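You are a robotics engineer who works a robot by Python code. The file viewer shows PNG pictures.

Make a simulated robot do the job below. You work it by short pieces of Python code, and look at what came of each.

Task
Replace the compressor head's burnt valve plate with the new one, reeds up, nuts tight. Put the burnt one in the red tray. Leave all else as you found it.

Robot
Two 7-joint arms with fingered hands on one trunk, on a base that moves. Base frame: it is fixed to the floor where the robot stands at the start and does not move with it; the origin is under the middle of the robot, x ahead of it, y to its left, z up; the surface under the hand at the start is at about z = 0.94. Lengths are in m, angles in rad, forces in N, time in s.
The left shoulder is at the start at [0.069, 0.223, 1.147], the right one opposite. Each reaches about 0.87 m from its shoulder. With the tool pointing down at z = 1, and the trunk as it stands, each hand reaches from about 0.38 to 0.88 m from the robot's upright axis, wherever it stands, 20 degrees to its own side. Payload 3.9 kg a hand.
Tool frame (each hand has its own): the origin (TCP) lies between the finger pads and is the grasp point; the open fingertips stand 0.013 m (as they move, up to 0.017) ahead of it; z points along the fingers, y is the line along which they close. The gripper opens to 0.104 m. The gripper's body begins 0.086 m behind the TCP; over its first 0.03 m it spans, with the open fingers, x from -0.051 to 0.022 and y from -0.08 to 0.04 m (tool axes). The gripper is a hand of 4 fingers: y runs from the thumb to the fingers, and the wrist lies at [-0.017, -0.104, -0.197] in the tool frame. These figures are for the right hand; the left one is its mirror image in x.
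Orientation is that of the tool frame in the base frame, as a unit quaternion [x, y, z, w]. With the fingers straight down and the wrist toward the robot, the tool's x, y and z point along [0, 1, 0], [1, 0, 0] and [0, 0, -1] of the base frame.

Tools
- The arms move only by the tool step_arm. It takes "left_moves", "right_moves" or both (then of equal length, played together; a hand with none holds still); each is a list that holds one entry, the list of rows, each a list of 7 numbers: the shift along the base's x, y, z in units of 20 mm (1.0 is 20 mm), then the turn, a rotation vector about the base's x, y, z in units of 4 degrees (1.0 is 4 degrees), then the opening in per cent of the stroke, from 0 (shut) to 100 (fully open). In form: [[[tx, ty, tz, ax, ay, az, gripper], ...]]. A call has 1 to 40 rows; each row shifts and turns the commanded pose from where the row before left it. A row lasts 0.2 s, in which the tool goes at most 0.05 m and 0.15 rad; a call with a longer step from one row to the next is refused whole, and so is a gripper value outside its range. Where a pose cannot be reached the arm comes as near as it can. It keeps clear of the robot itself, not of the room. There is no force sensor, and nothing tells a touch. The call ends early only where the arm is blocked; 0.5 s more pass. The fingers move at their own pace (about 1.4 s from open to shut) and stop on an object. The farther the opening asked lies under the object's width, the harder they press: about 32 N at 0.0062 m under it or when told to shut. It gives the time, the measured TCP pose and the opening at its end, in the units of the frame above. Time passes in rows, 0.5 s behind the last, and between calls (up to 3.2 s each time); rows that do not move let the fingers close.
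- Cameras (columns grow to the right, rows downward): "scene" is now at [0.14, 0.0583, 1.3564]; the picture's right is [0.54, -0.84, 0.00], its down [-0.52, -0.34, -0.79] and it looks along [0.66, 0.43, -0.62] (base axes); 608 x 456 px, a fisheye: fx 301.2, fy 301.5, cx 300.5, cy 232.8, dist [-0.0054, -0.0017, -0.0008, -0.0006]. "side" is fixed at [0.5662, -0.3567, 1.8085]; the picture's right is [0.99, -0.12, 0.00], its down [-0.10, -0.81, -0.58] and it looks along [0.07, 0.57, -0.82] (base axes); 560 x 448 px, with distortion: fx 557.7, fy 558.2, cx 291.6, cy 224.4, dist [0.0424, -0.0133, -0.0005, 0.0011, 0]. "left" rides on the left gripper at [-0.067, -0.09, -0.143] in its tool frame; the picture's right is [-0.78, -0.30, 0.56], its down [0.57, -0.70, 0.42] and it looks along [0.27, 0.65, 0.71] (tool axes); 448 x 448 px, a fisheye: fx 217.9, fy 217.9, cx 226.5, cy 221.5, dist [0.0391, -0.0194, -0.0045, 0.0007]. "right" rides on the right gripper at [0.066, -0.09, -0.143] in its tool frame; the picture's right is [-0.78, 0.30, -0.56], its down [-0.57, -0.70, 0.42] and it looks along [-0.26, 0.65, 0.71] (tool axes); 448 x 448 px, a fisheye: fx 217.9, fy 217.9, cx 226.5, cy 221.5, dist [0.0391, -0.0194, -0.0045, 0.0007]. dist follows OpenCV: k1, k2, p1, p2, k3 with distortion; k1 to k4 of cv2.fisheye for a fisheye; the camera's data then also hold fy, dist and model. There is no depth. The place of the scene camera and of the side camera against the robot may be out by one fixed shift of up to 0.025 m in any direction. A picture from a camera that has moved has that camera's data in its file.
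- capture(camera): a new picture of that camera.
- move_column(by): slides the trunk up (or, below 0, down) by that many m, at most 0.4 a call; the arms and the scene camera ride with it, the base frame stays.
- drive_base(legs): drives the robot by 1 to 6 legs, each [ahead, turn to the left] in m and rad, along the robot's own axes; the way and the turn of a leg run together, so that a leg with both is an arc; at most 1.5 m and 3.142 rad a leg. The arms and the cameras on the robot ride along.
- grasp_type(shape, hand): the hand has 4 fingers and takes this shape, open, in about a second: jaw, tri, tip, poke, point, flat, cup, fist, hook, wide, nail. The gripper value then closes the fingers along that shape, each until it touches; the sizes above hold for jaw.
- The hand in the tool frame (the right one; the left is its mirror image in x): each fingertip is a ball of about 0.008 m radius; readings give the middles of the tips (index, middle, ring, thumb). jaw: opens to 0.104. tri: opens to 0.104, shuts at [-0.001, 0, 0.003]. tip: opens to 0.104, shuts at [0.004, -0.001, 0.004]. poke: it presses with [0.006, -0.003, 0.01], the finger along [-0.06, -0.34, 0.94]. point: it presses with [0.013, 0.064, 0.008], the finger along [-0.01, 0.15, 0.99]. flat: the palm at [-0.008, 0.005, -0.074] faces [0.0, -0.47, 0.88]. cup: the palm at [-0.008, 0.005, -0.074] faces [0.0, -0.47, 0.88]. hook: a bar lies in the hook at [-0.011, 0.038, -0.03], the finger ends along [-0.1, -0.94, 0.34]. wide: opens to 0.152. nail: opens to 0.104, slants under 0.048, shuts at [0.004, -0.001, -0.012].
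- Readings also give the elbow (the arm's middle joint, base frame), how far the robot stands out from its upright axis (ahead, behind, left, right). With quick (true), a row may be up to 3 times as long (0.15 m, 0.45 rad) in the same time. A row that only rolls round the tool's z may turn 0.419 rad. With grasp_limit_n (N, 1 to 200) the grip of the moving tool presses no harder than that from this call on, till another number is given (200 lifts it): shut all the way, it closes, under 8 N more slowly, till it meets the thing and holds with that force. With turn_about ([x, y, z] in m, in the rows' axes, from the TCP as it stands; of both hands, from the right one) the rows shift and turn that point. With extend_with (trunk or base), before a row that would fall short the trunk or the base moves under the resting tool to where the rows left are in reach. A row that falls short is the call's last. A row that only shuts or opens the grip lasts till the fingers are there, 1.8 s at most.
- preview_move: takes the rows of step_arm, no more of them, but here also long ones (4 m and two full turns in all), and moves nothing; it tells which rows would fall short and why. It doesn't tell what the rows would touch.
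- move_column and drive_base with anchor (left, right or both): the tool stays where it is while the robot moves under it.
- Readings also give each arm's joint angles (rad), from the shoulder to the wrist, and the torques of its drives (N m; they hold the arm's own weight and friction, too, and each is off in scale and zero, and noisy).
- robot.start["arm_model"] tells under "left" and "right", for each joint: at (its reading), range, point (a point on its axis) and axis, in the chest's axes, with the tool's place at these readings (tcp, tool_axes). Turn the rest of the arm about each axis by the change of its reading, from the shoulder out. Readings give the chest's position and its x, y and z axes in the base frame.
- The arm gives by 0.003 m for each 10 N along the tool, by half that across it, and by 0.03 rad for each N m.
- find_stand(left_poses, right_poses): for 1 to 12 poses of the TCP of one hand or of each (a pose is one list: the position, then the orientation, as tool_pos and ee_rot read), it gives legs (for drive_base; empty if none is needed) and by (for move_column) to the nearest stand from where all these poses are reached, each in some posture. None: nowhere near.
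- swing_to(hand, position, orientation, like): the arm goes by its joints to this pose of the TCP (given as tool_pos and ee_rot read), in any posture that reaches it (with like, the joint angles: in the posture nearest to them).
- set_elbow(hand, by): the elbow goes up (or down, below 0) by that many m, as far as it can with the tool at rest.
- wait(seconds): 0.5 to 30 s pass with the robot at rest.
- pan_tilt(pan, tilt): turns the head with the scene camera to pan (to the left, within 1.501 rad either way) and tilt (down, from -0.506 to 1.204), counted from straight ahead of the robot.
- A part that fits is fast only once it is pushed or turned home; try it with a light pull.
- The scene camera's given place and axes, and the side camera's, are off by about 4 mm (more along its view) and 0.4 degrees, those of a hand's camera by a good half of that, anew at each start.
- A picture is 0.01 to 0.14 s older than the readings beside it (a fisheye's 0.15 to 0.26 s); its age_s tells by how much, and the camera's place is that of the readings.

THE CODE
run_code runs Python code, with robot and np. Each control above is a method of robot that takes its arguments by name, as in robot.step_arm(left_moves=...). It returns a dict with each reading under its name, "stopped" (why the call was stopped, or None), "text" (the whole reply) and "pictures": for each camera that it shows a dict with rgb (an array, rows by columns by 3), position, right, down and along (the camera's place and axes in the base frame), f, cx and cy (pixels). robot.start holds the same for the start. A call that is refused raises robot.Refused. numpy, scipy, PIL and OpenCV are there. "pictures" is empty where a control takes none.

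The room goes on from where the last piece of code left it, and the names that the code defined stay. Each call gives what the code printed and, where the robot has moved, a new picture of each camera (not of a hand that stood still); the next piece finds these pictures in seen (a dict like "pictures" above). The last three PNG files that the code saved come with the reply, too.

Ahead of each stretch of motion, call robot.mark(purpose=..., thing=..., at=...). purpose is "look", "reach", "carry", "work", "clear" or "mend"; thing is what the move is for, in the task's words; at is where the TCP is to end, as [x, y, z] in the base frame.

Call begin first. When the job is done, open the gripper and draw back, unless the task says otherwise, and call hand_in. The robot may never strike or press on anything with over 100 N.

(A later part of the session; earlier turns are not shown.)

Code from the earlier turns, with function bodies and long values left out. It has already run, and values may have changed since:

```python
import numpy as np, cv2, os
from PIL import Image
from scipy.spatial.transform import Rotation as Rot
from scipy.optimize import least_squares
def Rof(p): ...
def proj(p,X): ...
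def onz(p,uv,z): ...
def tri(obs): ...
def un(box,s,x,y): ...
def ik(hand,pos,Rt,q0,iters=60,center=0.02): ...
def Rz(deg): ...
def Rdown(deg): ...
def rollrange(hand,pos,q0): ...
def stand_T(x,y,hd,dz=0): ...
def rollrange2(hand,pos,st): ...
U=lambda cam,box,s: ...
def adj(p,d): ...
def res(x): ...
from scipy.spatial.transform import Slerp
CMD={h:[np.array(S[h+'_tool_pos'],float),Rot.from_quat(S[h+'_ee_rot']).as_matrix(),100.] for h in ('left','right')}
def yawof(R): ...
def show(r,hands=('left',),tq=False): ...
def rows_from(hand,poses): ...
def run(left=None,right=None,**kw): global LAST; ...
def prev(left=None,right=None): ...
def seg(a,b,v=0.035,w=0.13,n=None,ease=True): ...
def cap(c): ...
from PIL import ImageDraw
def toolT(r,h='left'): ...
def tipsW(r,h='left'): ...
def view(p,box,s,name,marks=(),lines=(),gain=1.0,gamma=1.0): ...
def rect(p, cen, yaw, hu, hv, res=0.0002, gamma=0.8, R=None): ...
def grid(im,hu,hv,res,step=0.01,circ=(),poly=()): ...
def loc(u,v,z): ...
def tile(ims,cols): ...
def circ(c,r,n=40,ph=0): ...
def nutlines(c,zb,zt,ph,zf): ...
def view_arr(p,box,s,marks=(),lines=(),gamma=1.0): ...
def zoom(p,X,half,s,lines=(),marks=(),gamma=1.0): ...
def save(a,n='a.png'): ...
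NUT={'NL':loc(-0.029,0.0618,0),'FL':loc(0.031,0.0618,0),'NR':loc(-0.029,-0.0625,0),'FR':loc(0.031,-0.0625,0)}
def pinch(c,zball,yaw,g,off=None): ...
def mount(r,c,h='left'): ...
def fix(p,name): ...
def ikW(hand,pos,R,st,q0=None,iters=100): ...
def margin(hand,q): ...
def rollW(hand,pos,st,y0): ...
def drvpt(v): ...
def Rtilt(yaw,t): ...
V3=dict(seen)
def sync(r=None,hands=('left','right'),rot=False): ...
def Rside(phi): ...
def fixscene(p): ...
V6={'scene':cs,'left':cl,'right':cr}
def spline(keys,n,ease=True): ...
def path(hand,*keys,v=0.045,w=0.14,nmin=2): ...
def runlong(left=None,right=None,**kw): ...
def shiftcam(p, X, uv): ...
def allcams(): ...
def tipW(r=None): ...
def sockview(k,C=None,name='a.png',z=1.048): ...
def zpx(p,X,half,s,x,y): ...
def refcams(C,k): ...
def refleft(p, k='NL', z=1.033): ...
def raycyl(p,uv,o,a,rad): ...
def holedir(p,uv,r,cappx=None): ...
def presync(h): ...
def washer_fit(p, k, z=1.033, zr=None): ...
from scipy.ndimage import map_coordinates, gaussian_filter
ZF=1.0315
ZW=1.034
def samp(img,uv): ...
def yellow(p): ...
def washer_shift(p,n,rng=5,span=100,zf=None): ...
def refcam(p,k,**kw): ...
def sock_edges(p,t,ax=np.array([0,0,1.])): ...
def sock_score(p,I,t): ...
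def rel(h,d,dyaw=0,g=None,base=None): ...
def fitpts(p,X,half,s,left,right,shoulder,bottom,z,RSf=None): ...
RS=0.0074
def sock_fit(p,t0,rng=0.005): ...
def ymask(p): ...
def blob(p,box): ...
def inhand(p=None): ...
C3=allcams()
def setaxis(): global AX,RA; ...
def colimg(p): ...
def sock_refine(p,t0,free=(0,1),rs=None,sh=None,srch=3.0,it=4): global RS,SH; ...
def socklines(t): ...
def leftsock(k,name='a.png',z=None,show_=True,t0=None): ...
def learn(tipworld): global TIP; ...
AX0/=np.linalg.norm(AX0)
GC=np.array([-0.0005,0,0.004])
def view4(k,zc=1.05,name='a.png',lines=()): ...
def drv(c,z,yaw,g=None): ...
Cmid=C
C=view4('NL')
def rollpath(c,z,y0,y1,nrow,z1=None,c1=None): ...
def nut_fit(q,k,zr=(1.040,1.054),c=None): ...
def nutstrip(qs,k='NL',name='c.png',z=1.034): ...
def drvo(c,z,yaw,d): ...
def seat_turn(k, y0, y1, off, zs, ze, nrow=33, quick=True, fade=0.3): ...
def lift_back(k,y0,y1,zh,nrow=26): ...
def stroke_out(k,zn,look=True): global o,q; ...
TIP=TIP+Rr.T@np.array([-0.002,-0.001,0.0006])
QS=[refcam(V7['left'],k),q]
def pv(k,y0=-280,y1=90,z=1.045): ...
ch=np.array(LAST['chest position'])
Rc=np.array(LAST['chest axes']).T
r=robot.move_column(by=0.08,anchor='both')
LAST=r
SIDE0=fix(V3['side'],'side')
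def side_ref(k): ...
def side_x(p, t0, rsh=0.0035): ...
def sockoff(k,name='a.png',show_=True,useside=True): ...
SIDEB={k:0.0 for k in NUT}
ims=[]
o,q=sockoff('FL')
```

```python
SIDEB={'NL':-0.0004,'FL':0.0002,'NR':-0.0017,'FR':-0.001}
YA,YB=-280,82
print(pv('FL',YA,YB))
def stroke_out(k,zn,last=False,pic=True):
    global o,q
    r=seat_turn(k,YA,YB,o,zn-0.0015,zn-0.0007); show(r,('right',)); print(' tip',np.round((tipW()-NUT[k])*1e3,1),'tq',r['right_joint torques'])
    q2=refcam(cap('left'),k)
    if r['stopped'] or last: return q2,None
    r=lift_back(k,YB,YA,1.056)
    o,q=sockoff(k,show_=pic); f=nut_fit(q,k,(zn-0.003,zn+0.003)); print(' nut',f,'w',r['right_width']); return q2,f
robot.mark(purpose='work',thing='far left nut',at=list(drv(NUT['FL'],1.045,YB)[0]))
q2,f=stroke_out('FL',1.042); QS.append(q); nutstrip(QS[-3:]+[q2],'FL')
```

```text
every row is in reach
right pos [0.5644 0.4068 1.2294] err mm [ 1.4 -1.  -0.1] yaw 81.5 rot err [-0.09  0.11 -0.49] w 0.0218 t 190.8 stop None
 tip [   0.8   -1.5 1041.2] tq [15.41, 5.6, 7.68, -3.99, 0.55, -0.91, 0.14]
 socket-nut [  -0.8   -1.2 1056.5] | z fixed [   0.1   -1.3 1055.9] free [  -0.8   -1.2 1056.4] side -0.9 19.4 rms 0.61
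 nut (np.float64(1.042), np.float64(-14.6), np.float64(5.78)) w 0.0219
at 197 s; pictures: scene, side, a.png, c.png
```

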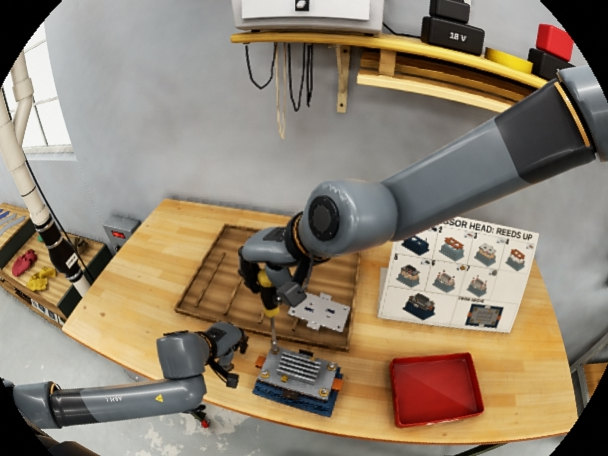

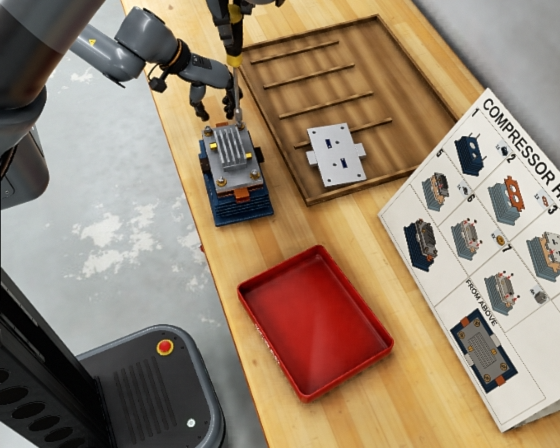

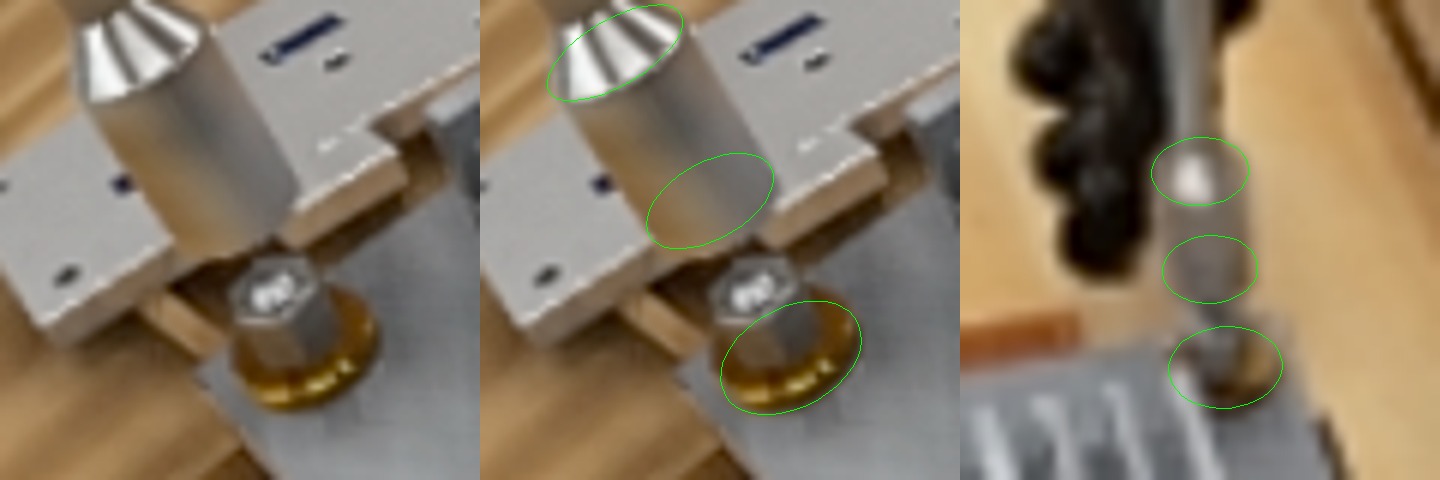

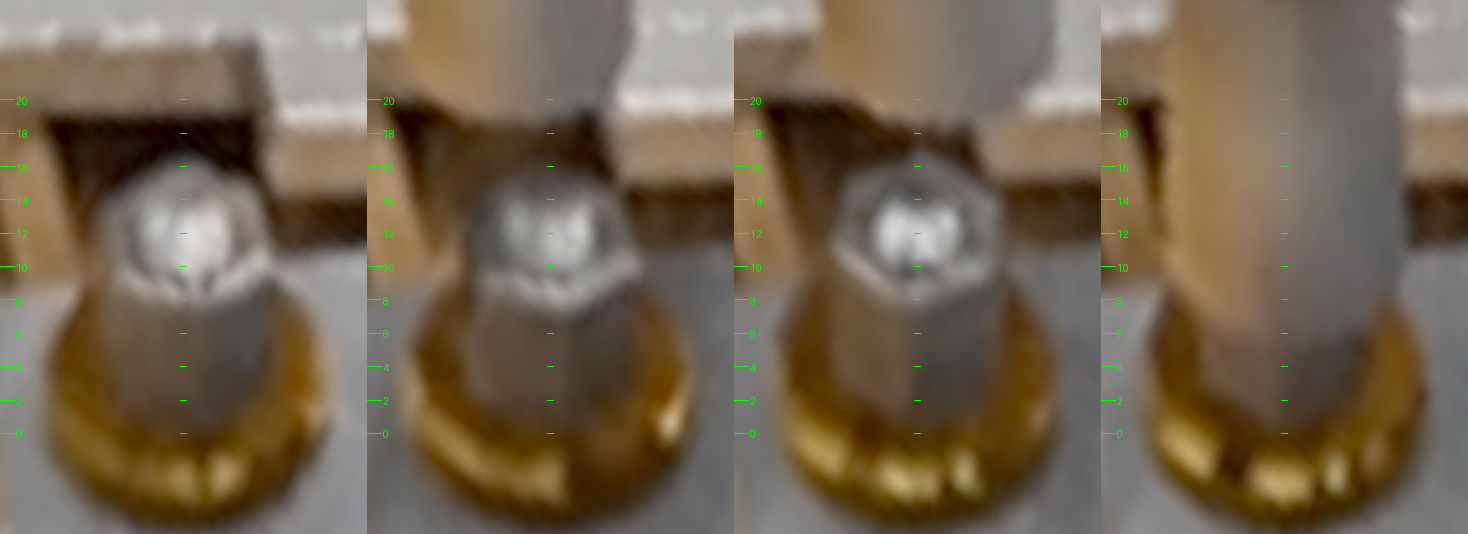

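```python
for zn in (1.0428,1.0436,1.0444):
    q2,f=stroke_out('FL',zn); QS.append(q)
    if f is None or np.hypot(*o[:2])>0.005: break
nutstrip(QS[-4:],'FL')
```

```text
right pos [0.5625 0.4089 1.2304] err mm [-1.   0.5  0.1] yaw 81.9 rot err [-0.   -0.25 -0.15] w 0.0227 t 204.6 stop None
 tip [   0.1    0.9 1042.2] tq [14.5, 4.89, 6.73, -3.64, 0.58, -0.55, -0.03]
 socket-nut [   0.9    0.1 1058. ] | z fixed [   4.9    0.  1055.5] free [   2.5    0.1 1056.7] side 0.5 19.9 rms 0.53
 nut (np.float64(1.043), np.float64(2.7), np.float64(5.37)) w 0.0218
right pos [0.5629 0.407  1.2301] err mm [-0.1 -0.9 -1. ] yaw 81.5 rot err [-0.32  0.13 -0.49] w 0.0206 t 218.6 stop None
 tip [  -0.8   -2.  1041.9] tq [15.43, 5.06, 7.49, -3.85, 0.57, -0.86, 0.11]
 socket-nut [   2.1   -0.  1055.4] | z fixed [   2.5   -0.  1055.2] free [   2.2   -0.  1055.3] side 2.1 20.0 rms 0.53
 nut (np.float64(1.0437), np.float64(-14.7), np.float64(6.0)) w 0.0221
right pos [0.5629 0.4079 1.2298] err mm [ 0.3 -0.1 -2.1] yaw 81.9 rot err [-0.21 -0.   -0.15] w 0.0221 t 232.7 stop None
 tip [  -0.3   -0.8 1041.6] tq [16.63, 5.78, 8.33, -4.62, 0.74, -0.82, 0.03]
 socket-nut [   3.5   -3.5 1053.3] | z fixed [   2.3   -3.5 1054.1] free [   9.1   -3.9 1048.4] side 3.4 14.7 rms 0.5
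 nut (np.float64(1.04481), np.float64(-7.9), np.float64(6.99)) w 0.0222
at 239 s; pictures: scene, right, side, a.png, c.png
```

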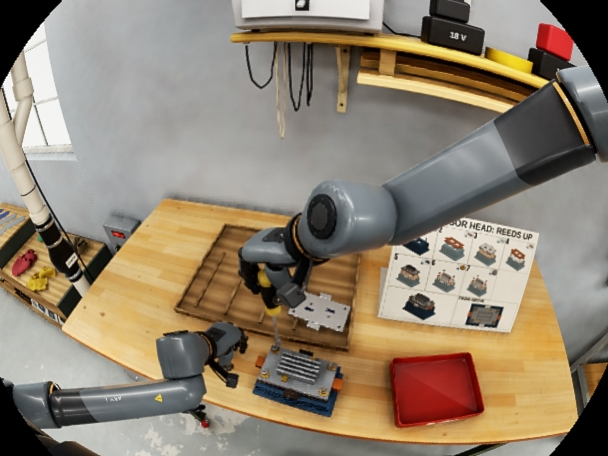

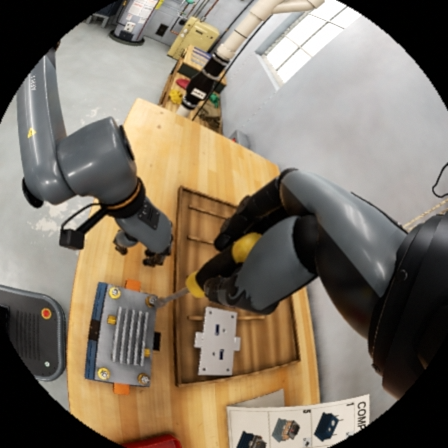

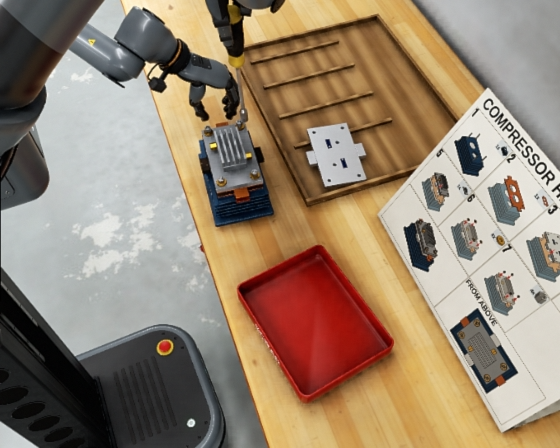

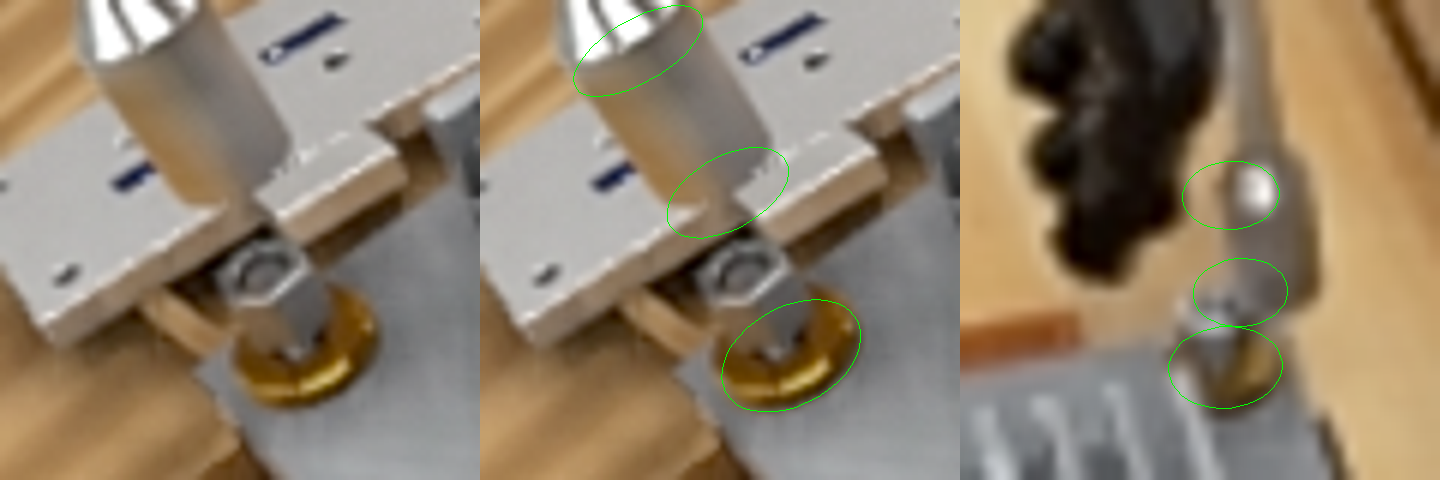

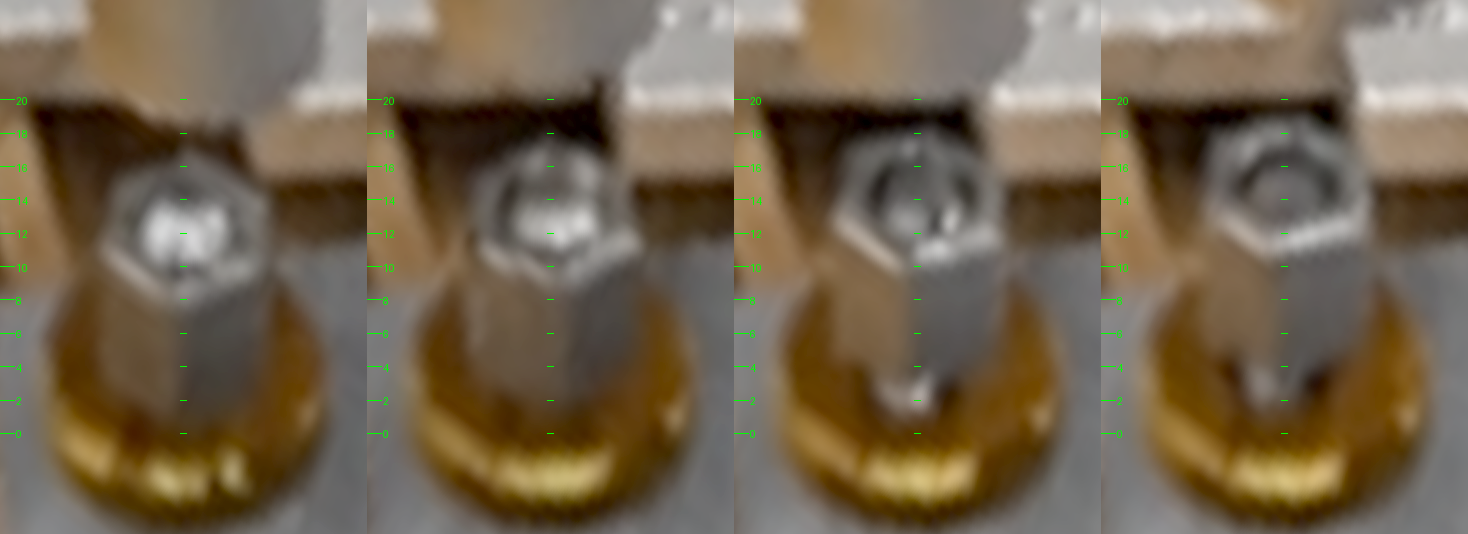

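```python
def side_x(p,t0,rsh=0.0035,rng=0.016):
    I=colimg(p); d=t0-p['position']; e=np.cross(d,[0,0,1.]); e/=np.linalg.norm(e)
    hs=np.r_[np.linspace(0.006,0.018,6),np.linspace(0.033,0.06,8)]; rr=np.where(hs<0.025,RS,rsh)
    ss=np.arange(-rng,rng+1e-6,0.0001); sc=[]
    for s in ss:
        c=t0+e*s*(1-hs[:,None]/0.19)+np.c_[0*hs,0*hs,hs]; g=[]
        for sg in (-1,1):
            A=proj(p,c+sg*e*(rr[:,None]-0.0012)); B=proj(p,c+sg*e*(rr[:,None]+0.0012)); g.append(np.sqrt(np.linalg.norm(samp(I,A)-samp(I,B),axis=1)+4).mean())
        sc.append(sum(g))
    sc=gaussian_filter(np.array(sc),3); return ss[sc.argmax()],e,sc.max()
def sockoff(k,name='a.png',show_=True,useside=True):
    n=NUT[k]; q=refcam(cap('left'),k); t0=tipW(); sd_=fix(cap('side'),'side')
    s,e,scv=side_x(sd_,n+[0,0,t0[2]]); s=s-SIDEB[k]
    if useside and scv>16.5: t0=t0+e*(s-(t0-n)@e)
    else: useside=False
    t,_=sock_fit(q,t0,rng=0.007); t,e1,E=sock_refine(q,t,srch=2.0,it=2); t3,e3,_=sock_refine(q,t,(0,1,2),srch=2.0,it=2)
    d=(t-q['position']); d/=np.linalg.norm(d)
    lam=np.array([0,(t3-t)@d,(s-(t-n)@e)/(d@e)]); sig=np.array([0.0012/abs(d[2]),0.002/abs(d[2]),0.0006/abs(d@e) if useside else 1e3])
    if abs(lam[2])>0.006: sig[2]=1e3
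    tt=t+d*np.sum(lam/sig**2)/np.sum(1/sig**2)
    if show_: save(np.hstack([zoom(q,n+[0,0,1.05],40,6,gamma=0.7),zoom(q,n+[0,0,1.05],40,6,socklines(tt)+[circ(n+[0,0,ZF],0.009)],gamma=0.7),zoom(sd_,n+[0,0,1.06],20,12,socklines(tt+e*SIDEB[k])+[circ(n+e*SIDEB[k]+[0,0,ZW],0.009)],gamma=0.8)]),name)
    print(' socket-nut',np.round((tt-n)*1e3,1),'| z fixed',np.round((t-n)*1e3,1),'free',np.round((t3-n)*1e3,1),'side',round(s*1e3,1),round(scv,1),'rms',round(e1,2)); return tt-n,q
o,q=sockoff('FL'); print(LAST['right_fingertips']); pr,Rr=toolT(LAST,'right'); print(Rr.T@(NUT['FL']+o-pr),TIP)
cr=cap('right')
save(np.hstack([view_arr(C['right'],(150,205,280,325),5,gamma=0.5),view_arr(cr,(150,205,280,325),5,gamma=0.5)]),'b.png')
```

```text
socket-nut [   9.9   -3.9 1054.6] | z fixed [  10.9   -4.  1054.1] free [   8.2   -3.8 1055.5] side 9.9 19.1 rms 0.51
[[0.008, 0.0183, 0.0042], [-0.0113, 0.0199, 0.0031], [-0.0302, -0.0076, -0.0556], [-0.0003, -0.0224, 0.0035]]
[-0.0095 -0.0088  0.1876] [ 0.0026 -0.0076  0.188 ]
at 239 s; pictures: a.png, b.png
```

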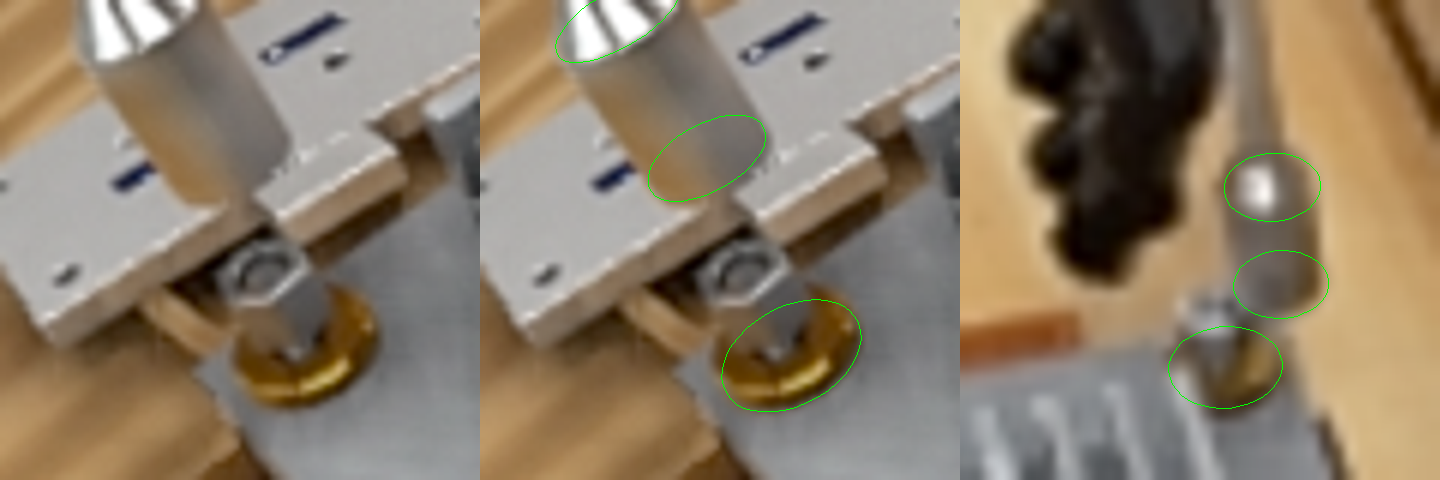

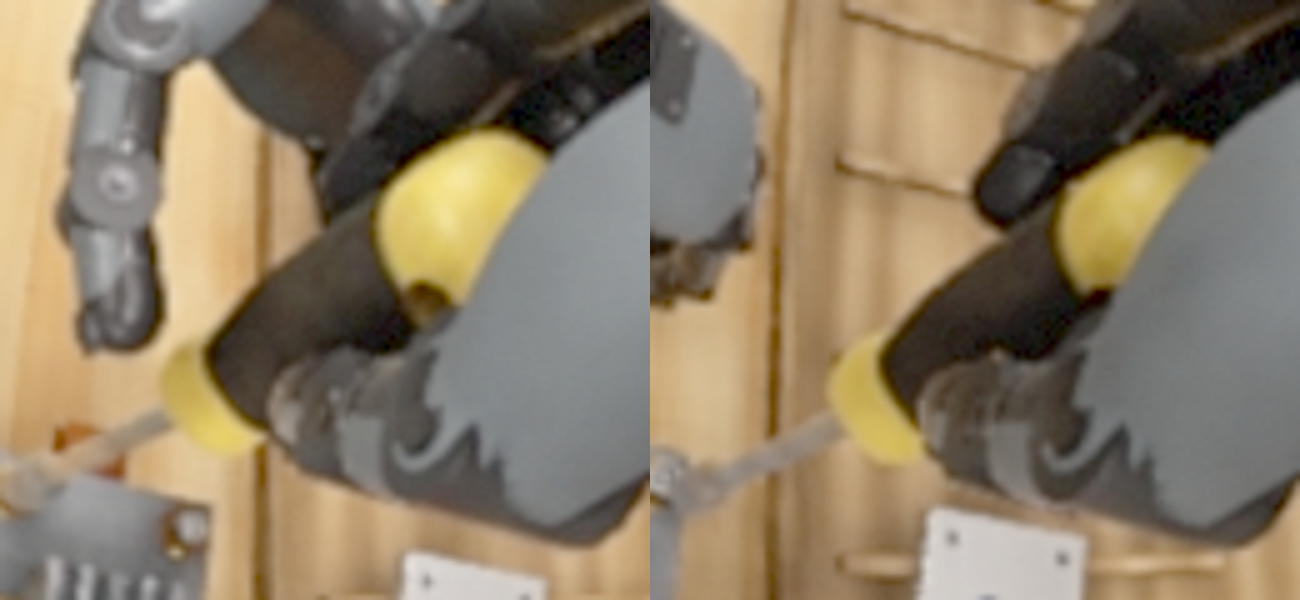

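```python
k='FL'; n=NUT[k]
learn(n+o); CAPT=np.array([-0.0043,0.0035,-0.025]); setaxis()
CMD['right'][0]=toolT(LAST,'right')[0]+[0,0,0.001]
a=drv(n,1.053,YA); Rp=seg(CMD['right'],a,n=3)+[a,drv(n,1.049,YA),drv(n,1.0445,YA)]
sync(hands=('left',))
RL=Rside(-85); LG=np.array([0,0.0005,0.002])      # handle axis in the left tool frame
def steady(c,ztip,g): return (np.array([c[0],c[1],ztip+0.150])-RL@LG,RL,g)
pL=steady(n,1.0445,58)[0]
Rm=Slerp([0,1],Rot.from_matrix([CMD['left'][1],RL]))(0.5).as_matrix()
Lp=path('left',(np.array([0.535,0.495,1.10]),Rm,50),(pL-0.05*RL[:,2],RL,60),(pL,RL,52),v=0.048,w=0.148)
t=prev(Lp,Rp+[Rp[-1]]*(len(Lp)-len(Rp))); print(len(Lp),t)
robot.mark(purpose='mend',thing='nut driver',at=list(pL))
if 'every row' in t:
    r=run(Lp+[Lp[-1]],Rp); show(r,('left','right'),tq=True); print(tipW()-n)
    C=view4(k); pl,Rl=toolT(r); axl=np.array([pl+Rl@(LG+[x,0,0]) for x in (-0.078,0.150)])
    save(np.hstack([view_arr(C['scene'],(210,250,310,390),5,marks=[tipsW(r)],lines=[axl],gamma=0.6),view_arr(C['left'],(110,190,320,365),4,marks=[tipsW(r)],lines=[axl],gamma=0.6)]),'b.png')
```

```text
15 every row is in reach
left fingertips at the last pose, as now bent (base frame): [[0.586, 0.408, 1.203], [0.587, 0.408, 1.183], [0.587, 0.411, 1.162], [0.538, 0.405, 1.194]]
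right fingertips at the last pose, as now bent (base frame): [[0.554, 0.426, 1.228], [0.572, 0.424, 1.228], [0.588, 0.392, 1.286], [0.554, 0.386, 1.227]]
left pos [0.5619 0.4099 1.1949] err mm [-0.9 -0.4  0.4] yaw 4.9 rot err [ 0.12 -0.11 -0.07] w 0.0516 t 243.1 stop None
   q [-0.154, 0.939, -0.185, 2.056, 2.416, -0.702, 0.021] tq [5.79, 9.2, 7.19, 5.93, 0.63, -0.01, -0.37] tips [[-0.0095, 0.0332, 0.0041], [0.0111, 0.0337, 0.0039], [0.0327, 0.0353, 0.0011], [-0.0004, -0.0343, 0.0038]]
right pos [0.557  0.407  1.2329] err mm [-1.3 -0.2  0.5] yaw 79.6 rot err [-0.18  0.31 -0.33] w 0.0226 t 243.1 stop None
   q [2.281, 0.681, -2.299, 1.993, -0.419, 0.024, 2.707] tq [13.41, 4.47, 4.45, -4.62, 0.44, -0.47, 0.06] tips [[0.008, 0.0183, 0.0042], [-0.0113, 0.0199, 0.0031], [-0.0302, -0.0065, -0.0621], [-0.0004, -0.0207, 0.0039]]
[-0.0023 -0.0008  1.0449]
at 243 s; pictures: scene, right, left, side, a.png, b.png
```

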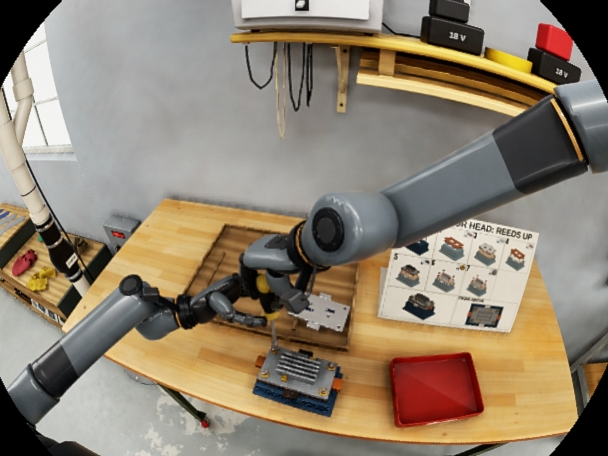

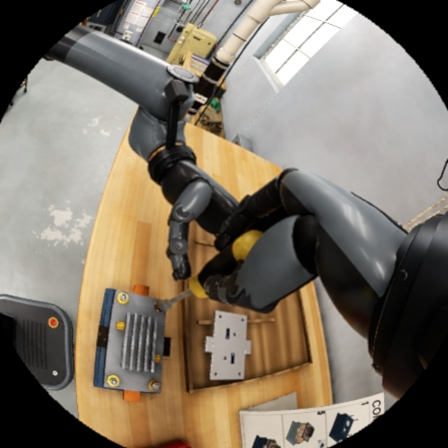

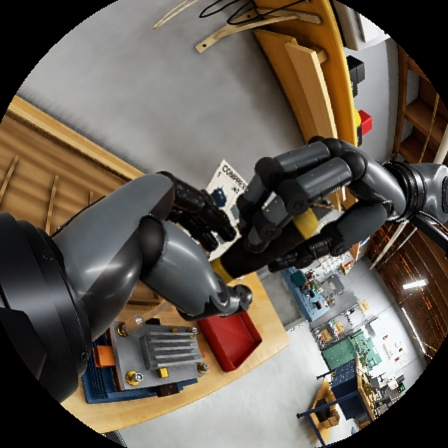

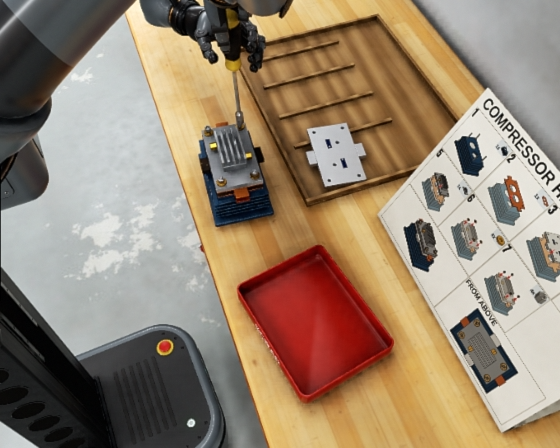

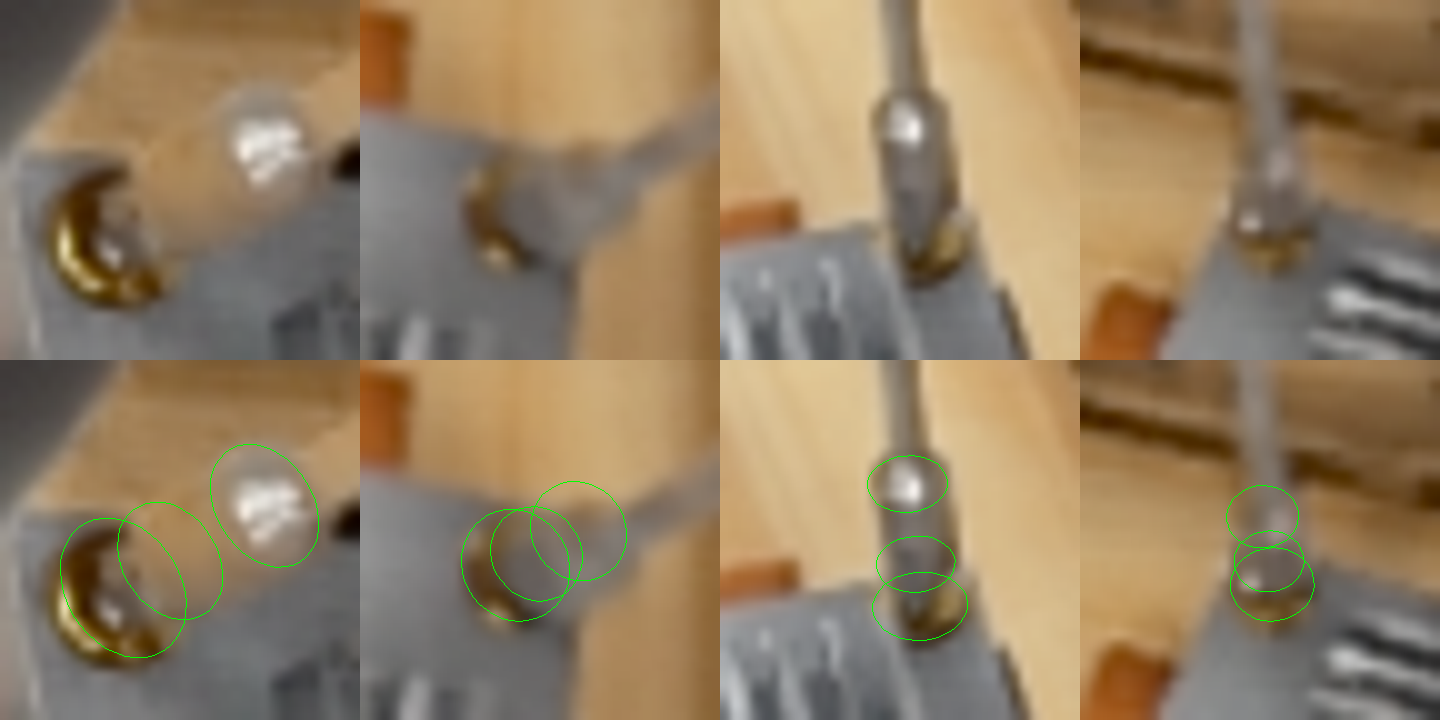

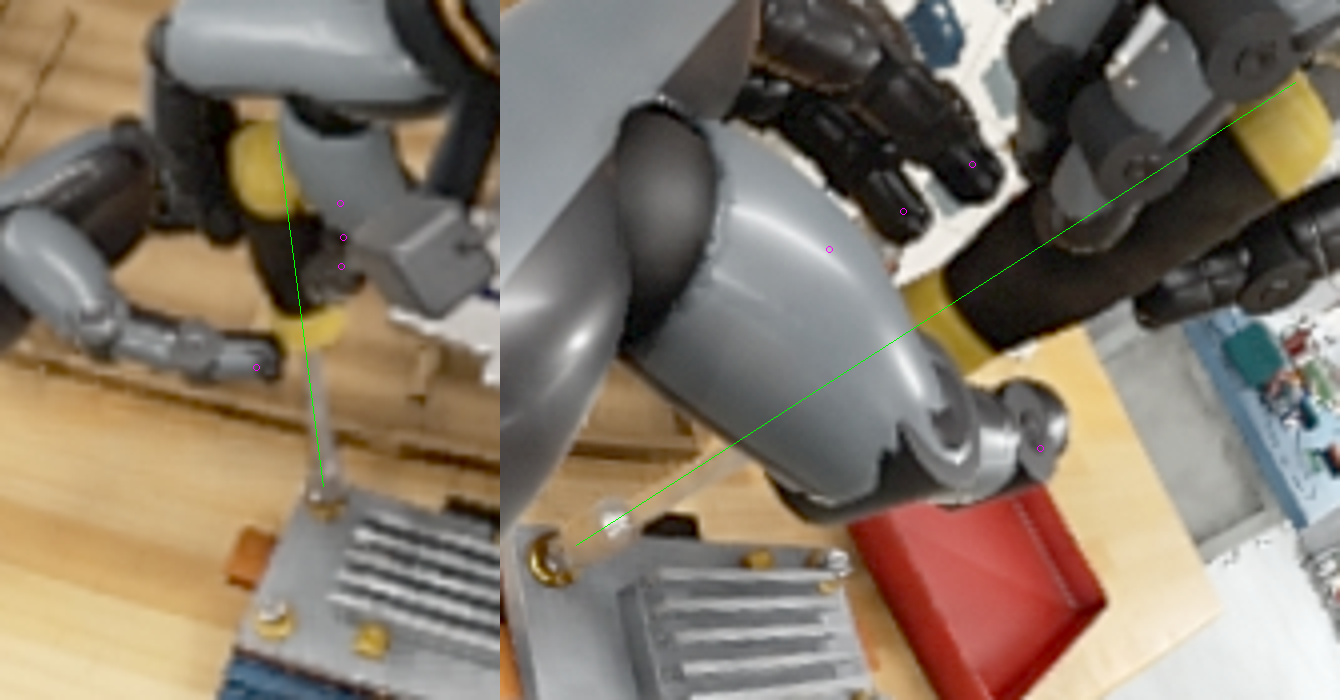

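```python
def capfit(p=None,dbg=None,c0=(241,247)):
    p=cap('right') if p is None else p
    a=p['rgb'].astype(float); Y=gaussian_filter((a[...,0]+a[...,1])/2-a[...,2],0.6)
    c=np.array(c0,float)
    for it in range(3):
        ang=np.radians(np.arange(165,290,6)); rr=np.arange(8,32,0.2); pts=[]
        for t in ang:
            d=np.array([np.cos(t),np.sin(t)]); v=samp(Y,c+rr[:,None]*d); lev=np.median(v[:20])*0.5
            j=np.argmax(v<lev)
            if j>0: pts.append(c+d*rr[j])
        pts=np.array(pts)
        o_=least_squares(lambda x:np.linalg.norm(pts-x,axis=1)-19.0,c,loss='soft_l1',f_scale=0.5); c=o_.x
    if dbg is not None:
        im=Image.fromarray(view_arr(p,(205,210,280,285),5,gamma=0.6)); d=ImageDraw.Draw(im)
        for q_ in list(pts)+[c]:
            x,y=(q_-[205,210]+.5)*5-.5; d.ellipse([x-2,y-2,x+2,y+2],fill=(255,0,255))
        dbg.append(np.array(im))
    return c,np.sqrt(np.mean(o_.fun**2))
def capxy(c,zc=-0.026):
    # cap centre in the right tool frame from its pixel
    Rm=np.array([[-0.7748,0.2972,-0.558],[-0.5743,-0.7,0.4245],[-0.2644,0.6494,0.7131]])
    pc=dict(V6['right']); pc['position']=np.array([0.066,-0.0905,-0.1425]); pc['right'],pc['down'],pc['along']=Rm
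    return onz(pc,c,zc)
dbg=[]
for nm,p in (('good',Cmid['right']),('crept',cr),('first',V6['right']),('index side',C3['right'])):
    c,e=capfit(p,dbg); print(nm,c,round(e,2),capxy(c))
r=run([rel('left',[0,0,0],g=0)],grasp_limit_n=20); show(r,('left',),tq=True)
assert r['left_width']>0.015
r=run(right=[rel('right',[0,0,0],g=42)]); show(r,('left','right'))
c,e=capfit(None,dbg); print('now',c,round(e,2),capxy(c))
save(np.hstack(dbg),'a.png')
```

```text
good [244.8755 250.7792] 0.59 [ 0.0003  0.0029 -0.026 ]
crept [250.8517 252.3973] 0.74 [-0.0051  0.005  -0.026 ]
first [238.6136 252.08  ] 0.32 [ 0.0049 -0.0014 -0.026 ]
index side [238.592  249.2034] 0.59 [ 0.0057  0.0007 -0.026 ]
left pos [0.5621 0.4097 1.1949] err mm [-0.7 -0.6  0.4] yaw 4.9 rot err [ 0.34  0.13 -0.07] w 0.0198 t 245.2 stop None
   q [-0.154, 0.941, -0.185, 2.056, 2.416, -0.7, 0.023] tq [5.71, 8.93, 6.76, 5.48, 0.56, 0.01, -0.29] tips [[-0.0083, 0.0199, 0.0041], [0.0111, 0.0189, 0.0039], [0.0316, 0.0129, 0.0004], [-0.0003, -0.0177, 0.003]]
left pos [0.5621 0.4099 1.1949] err mm [-0.7 -0.4  0.4] yaw 4.9 rot err [ 0.34  0.13 -0.07] w 0.0191 t 246.6 stop None
right pos [0.5591 0.4065 1.2316] err mm [ 0.8 -0.7 -0.8] yaw 79.6 rot err [-0.18  0.31 -0.33] w 0.0428 t 246.6 stop None
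now [251.2277 247.7803] 0.81 [-0.0043  0.0089 -0.026 ]
at 247 s; pictures: scene, right, left, side, a.png
```

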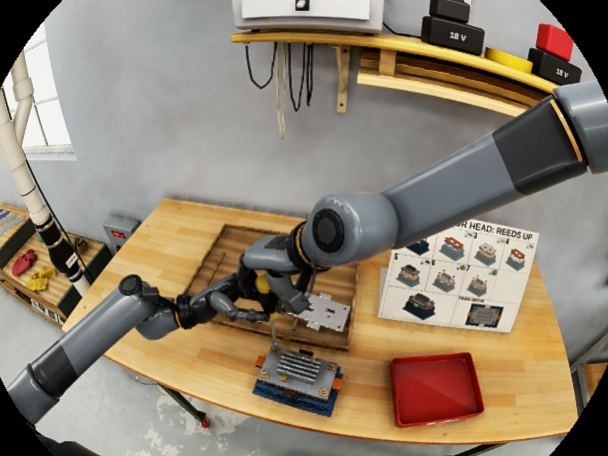

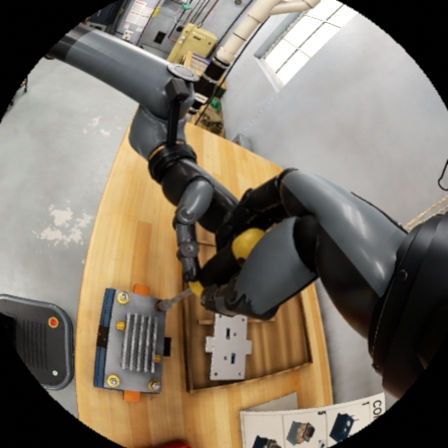

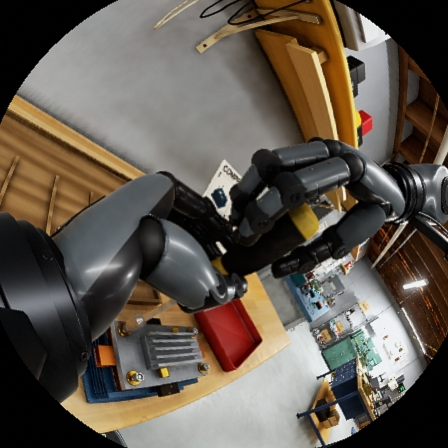

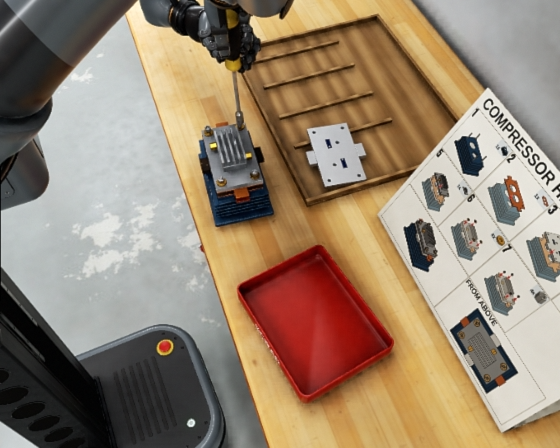

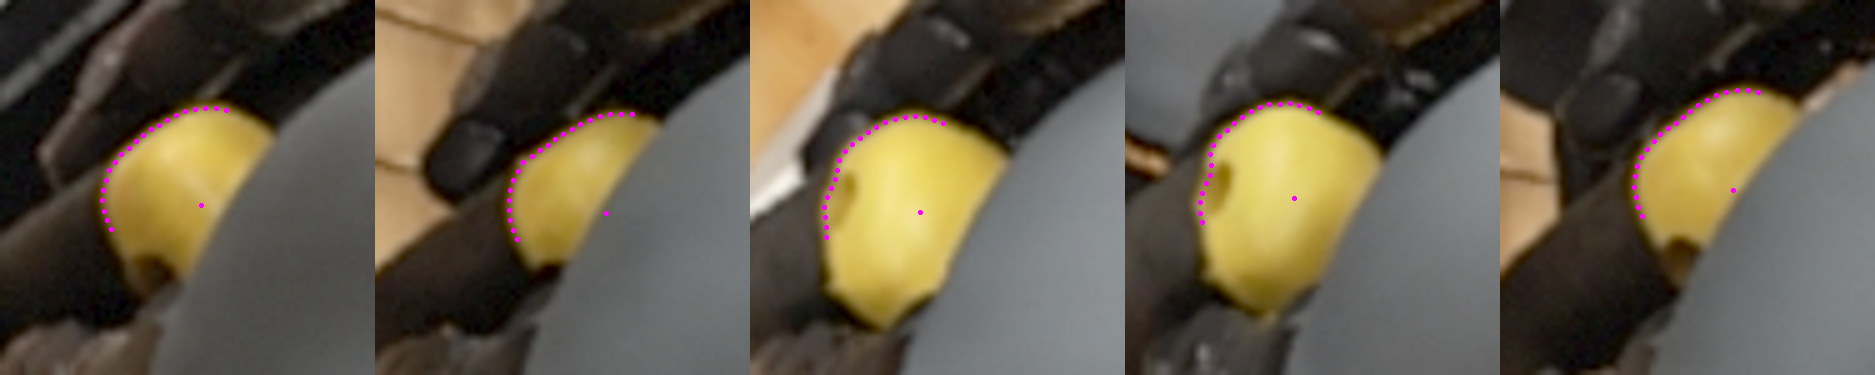

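```python
GOOD=np.array([0.0003,0.0029,-0.026])
TIP=GC+AX0*0.184; CAPT=GC-AX0*0.030; setaxis()
def capworld(dbg=None):
    c,e=capfit(None,dbg); pr,Rr=toolT(LAST,'right'); t=capxy(c)-GOOD+CAPT
    return pr+Rr@t,t
cw,t=capworld(); print(cw-n,t)
def grip_pose(cw,yaw,g):
    R=Rdown(yaw)@RA; return (cw-R@CAPT,R,g)
CMD['right'][0]=toolT(LAST,'right')[0]
cw[2]=1.0445+0.214
gp=grip_pose(cw,YA,42)
r=run(right=seg(CMD['right'],gp,n=2)+[gp]); show(r,('left','right'))
dbg=[]; cw,t=capworld(dbg); print(cw-n,t-CAPT)
C=view4(k); pr,Rr=toolT(r,'right'); axr=np.array([pr+Rr@CAPT,pr+Rr@TIP])
save(np.hstack([view_arr(C['scene'],(210,250,310,390),5,marks=[tipsW(r,'right')],lines=[axr],gamma=0.6),view_arr(C['left'],(110,190,340,365),4,marks=[tipsW(r,'right')],lines=[axr],gamma=0.6)]),'b.png')
```

```text
[0.0025 0.0032 1.2578] [-0.0051  0.0076 -0.026 ]
left pos [0.5621 0.4101 1.1949] err mm [-0.7 -0.2  0.4] yaw 4.9 rot err [ 0.    0.   -0.07] w 0.0191 t 247.4 stop None
right pos [0.5658 0.4115 1.2324] err mm [ 0.4  0.1 -0.1] yaw 79.8 rot err [-0.08  0.27 -0.21] w 0.0429 t 247.4 stop None
[0.0026 0.0032 1.2584] [ 0.0004 -0.0001 -0.    ]
at 247 s; pictures: scene, right, side, a.png, b.png
```

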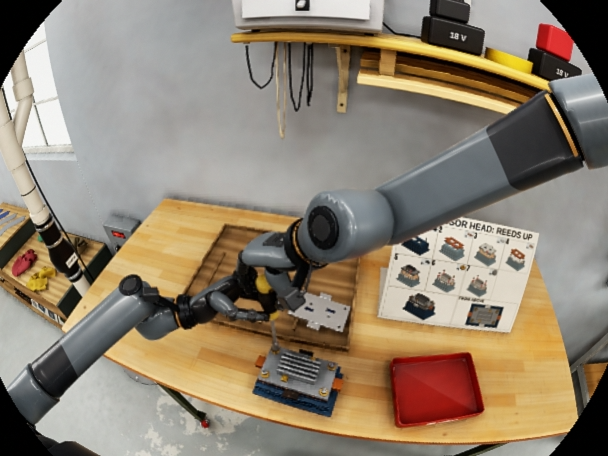

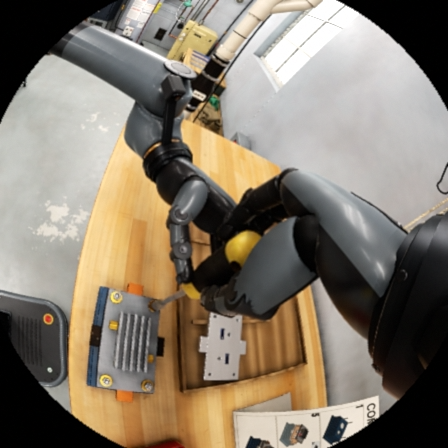

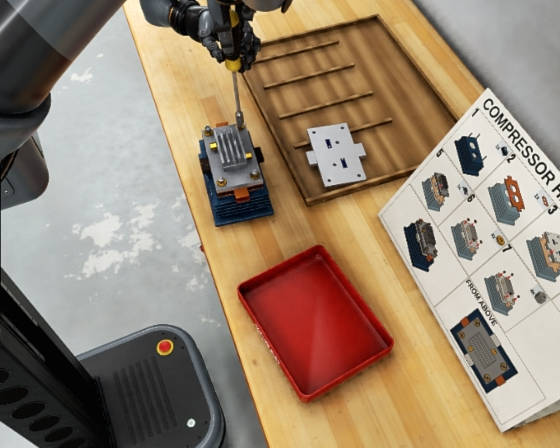

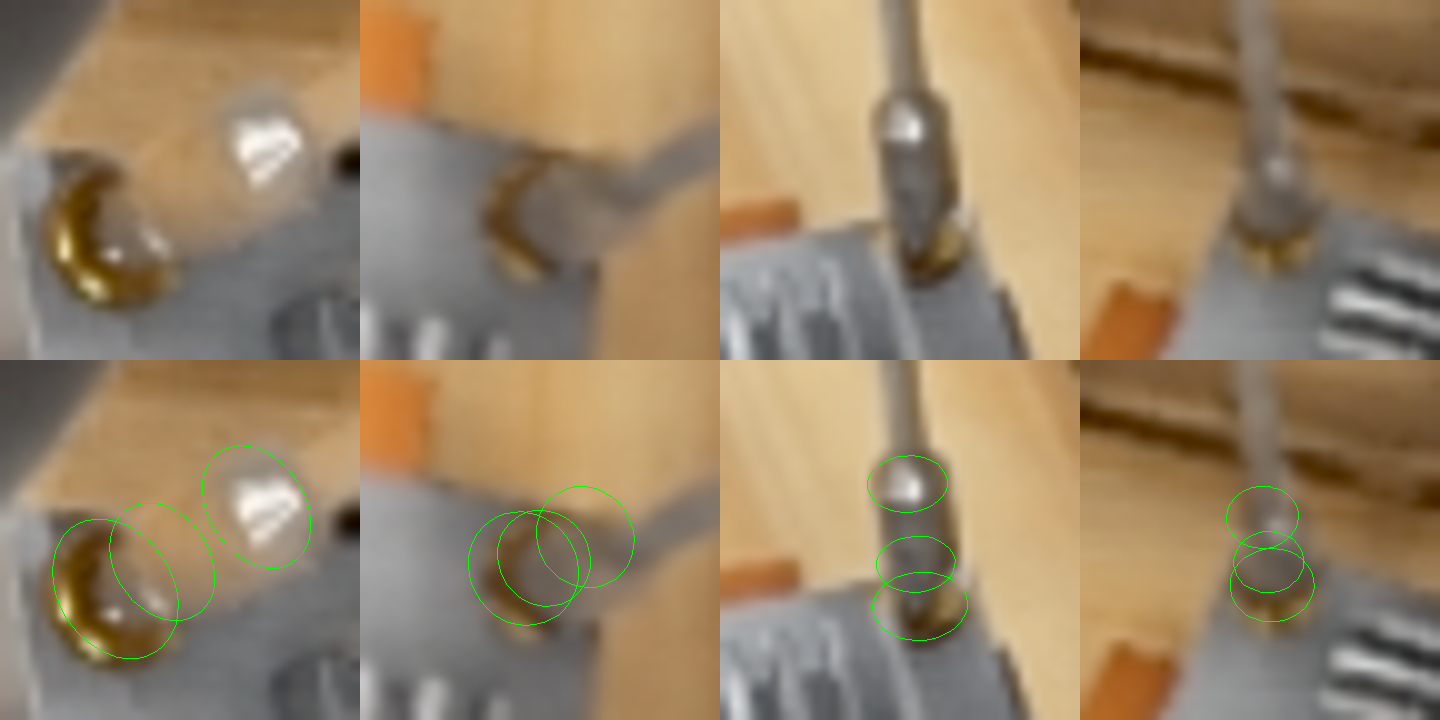

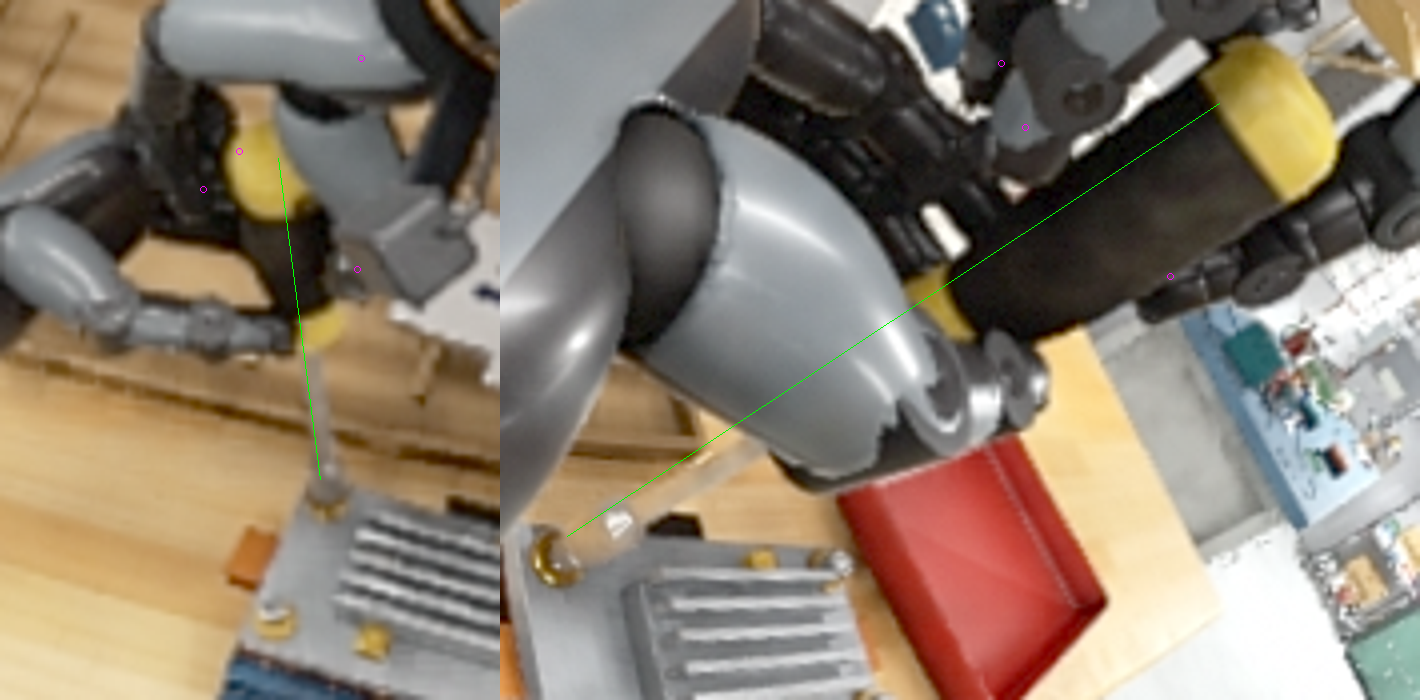

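```python
from scipy import ndimage as ndi
def cap_left(p,guess,dbg=None):
    a=p['rgb'].astype(float); s=a.sum(2)+1
    m=((a[...,1]-a[...,2])/s>0.13)&(a[...,1]/(a[...,0]+1)>0.78)&(a[...,0]>50)
    u=proj(p,guess); yy,xx=np.mgrid[:m.shape[0],:m.shape[1]]; m&=np.hypot(xx-u[0],yy-u[1])<36
    lab,nl=ndi.label(ndi.binary_opening(m,iterations=1)); 
    if nl==0: return None,0
    sz=ndi.sum(m,lab,range(1,nl+1)); mm=lab==(np.argmax(sz)+1)
    pts=np.c_[xx[mm],yy[mm]].astype(np.float32); hull=cv2.convexHull(pts); M=cv2.moments(hull); c=np.array([M['m10'],M['m01']])/M['m00']
    if dbg is not None:
        box=(int(u[0])-37,int(u[1])-37,int(u[0])+38,int(u[1])+38); im=Image.fromarray(view_arr(p,box,5,gamma=0.6)); d=ImageDraw.Draw(im)
        for q_ in list(hull[:,0])+[c]:
            x,y=(q_-box[:2]+.5)*5-.5; d.ellipse([x-2,y-2,x+2,y+2],fill=(255,0,255))
        dbg.append(np.array(im))
    return c,M['m00']
def capworld(dbg=None):
    pr_=cap('right'); pl_=cap('left'); c,e=capfit(pr_,dbg); pr,Rr=toolT(LAST,'right')
    cl_,ar=cap_left(pl_,pr+Rr@CAPT+[0,0,0.004],dbg)
    X,er=tri([(pr_,c),(pl_,cl_)]); return X,Rr.T@(X-pr),np.round(er,1),ar
dbg=[]; X,t,er,ar=capworld(dbg); print(X-n,t,er,ar)
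print('scene',onz(C['scene'],un((210,250),5,272,170),X[2])-n)
save(np.hstack(dbg),'a.png')
```

```text
[-0.006  -0.0028  1.2669] [ 0.0073 -0.0056 -0.0348] [[-1.   0.4]
 [ 0.2 -0.9]] 608.0
scene [-0.0074 -0.0016  1.2669]
at 247 s; pictures: a.png
```

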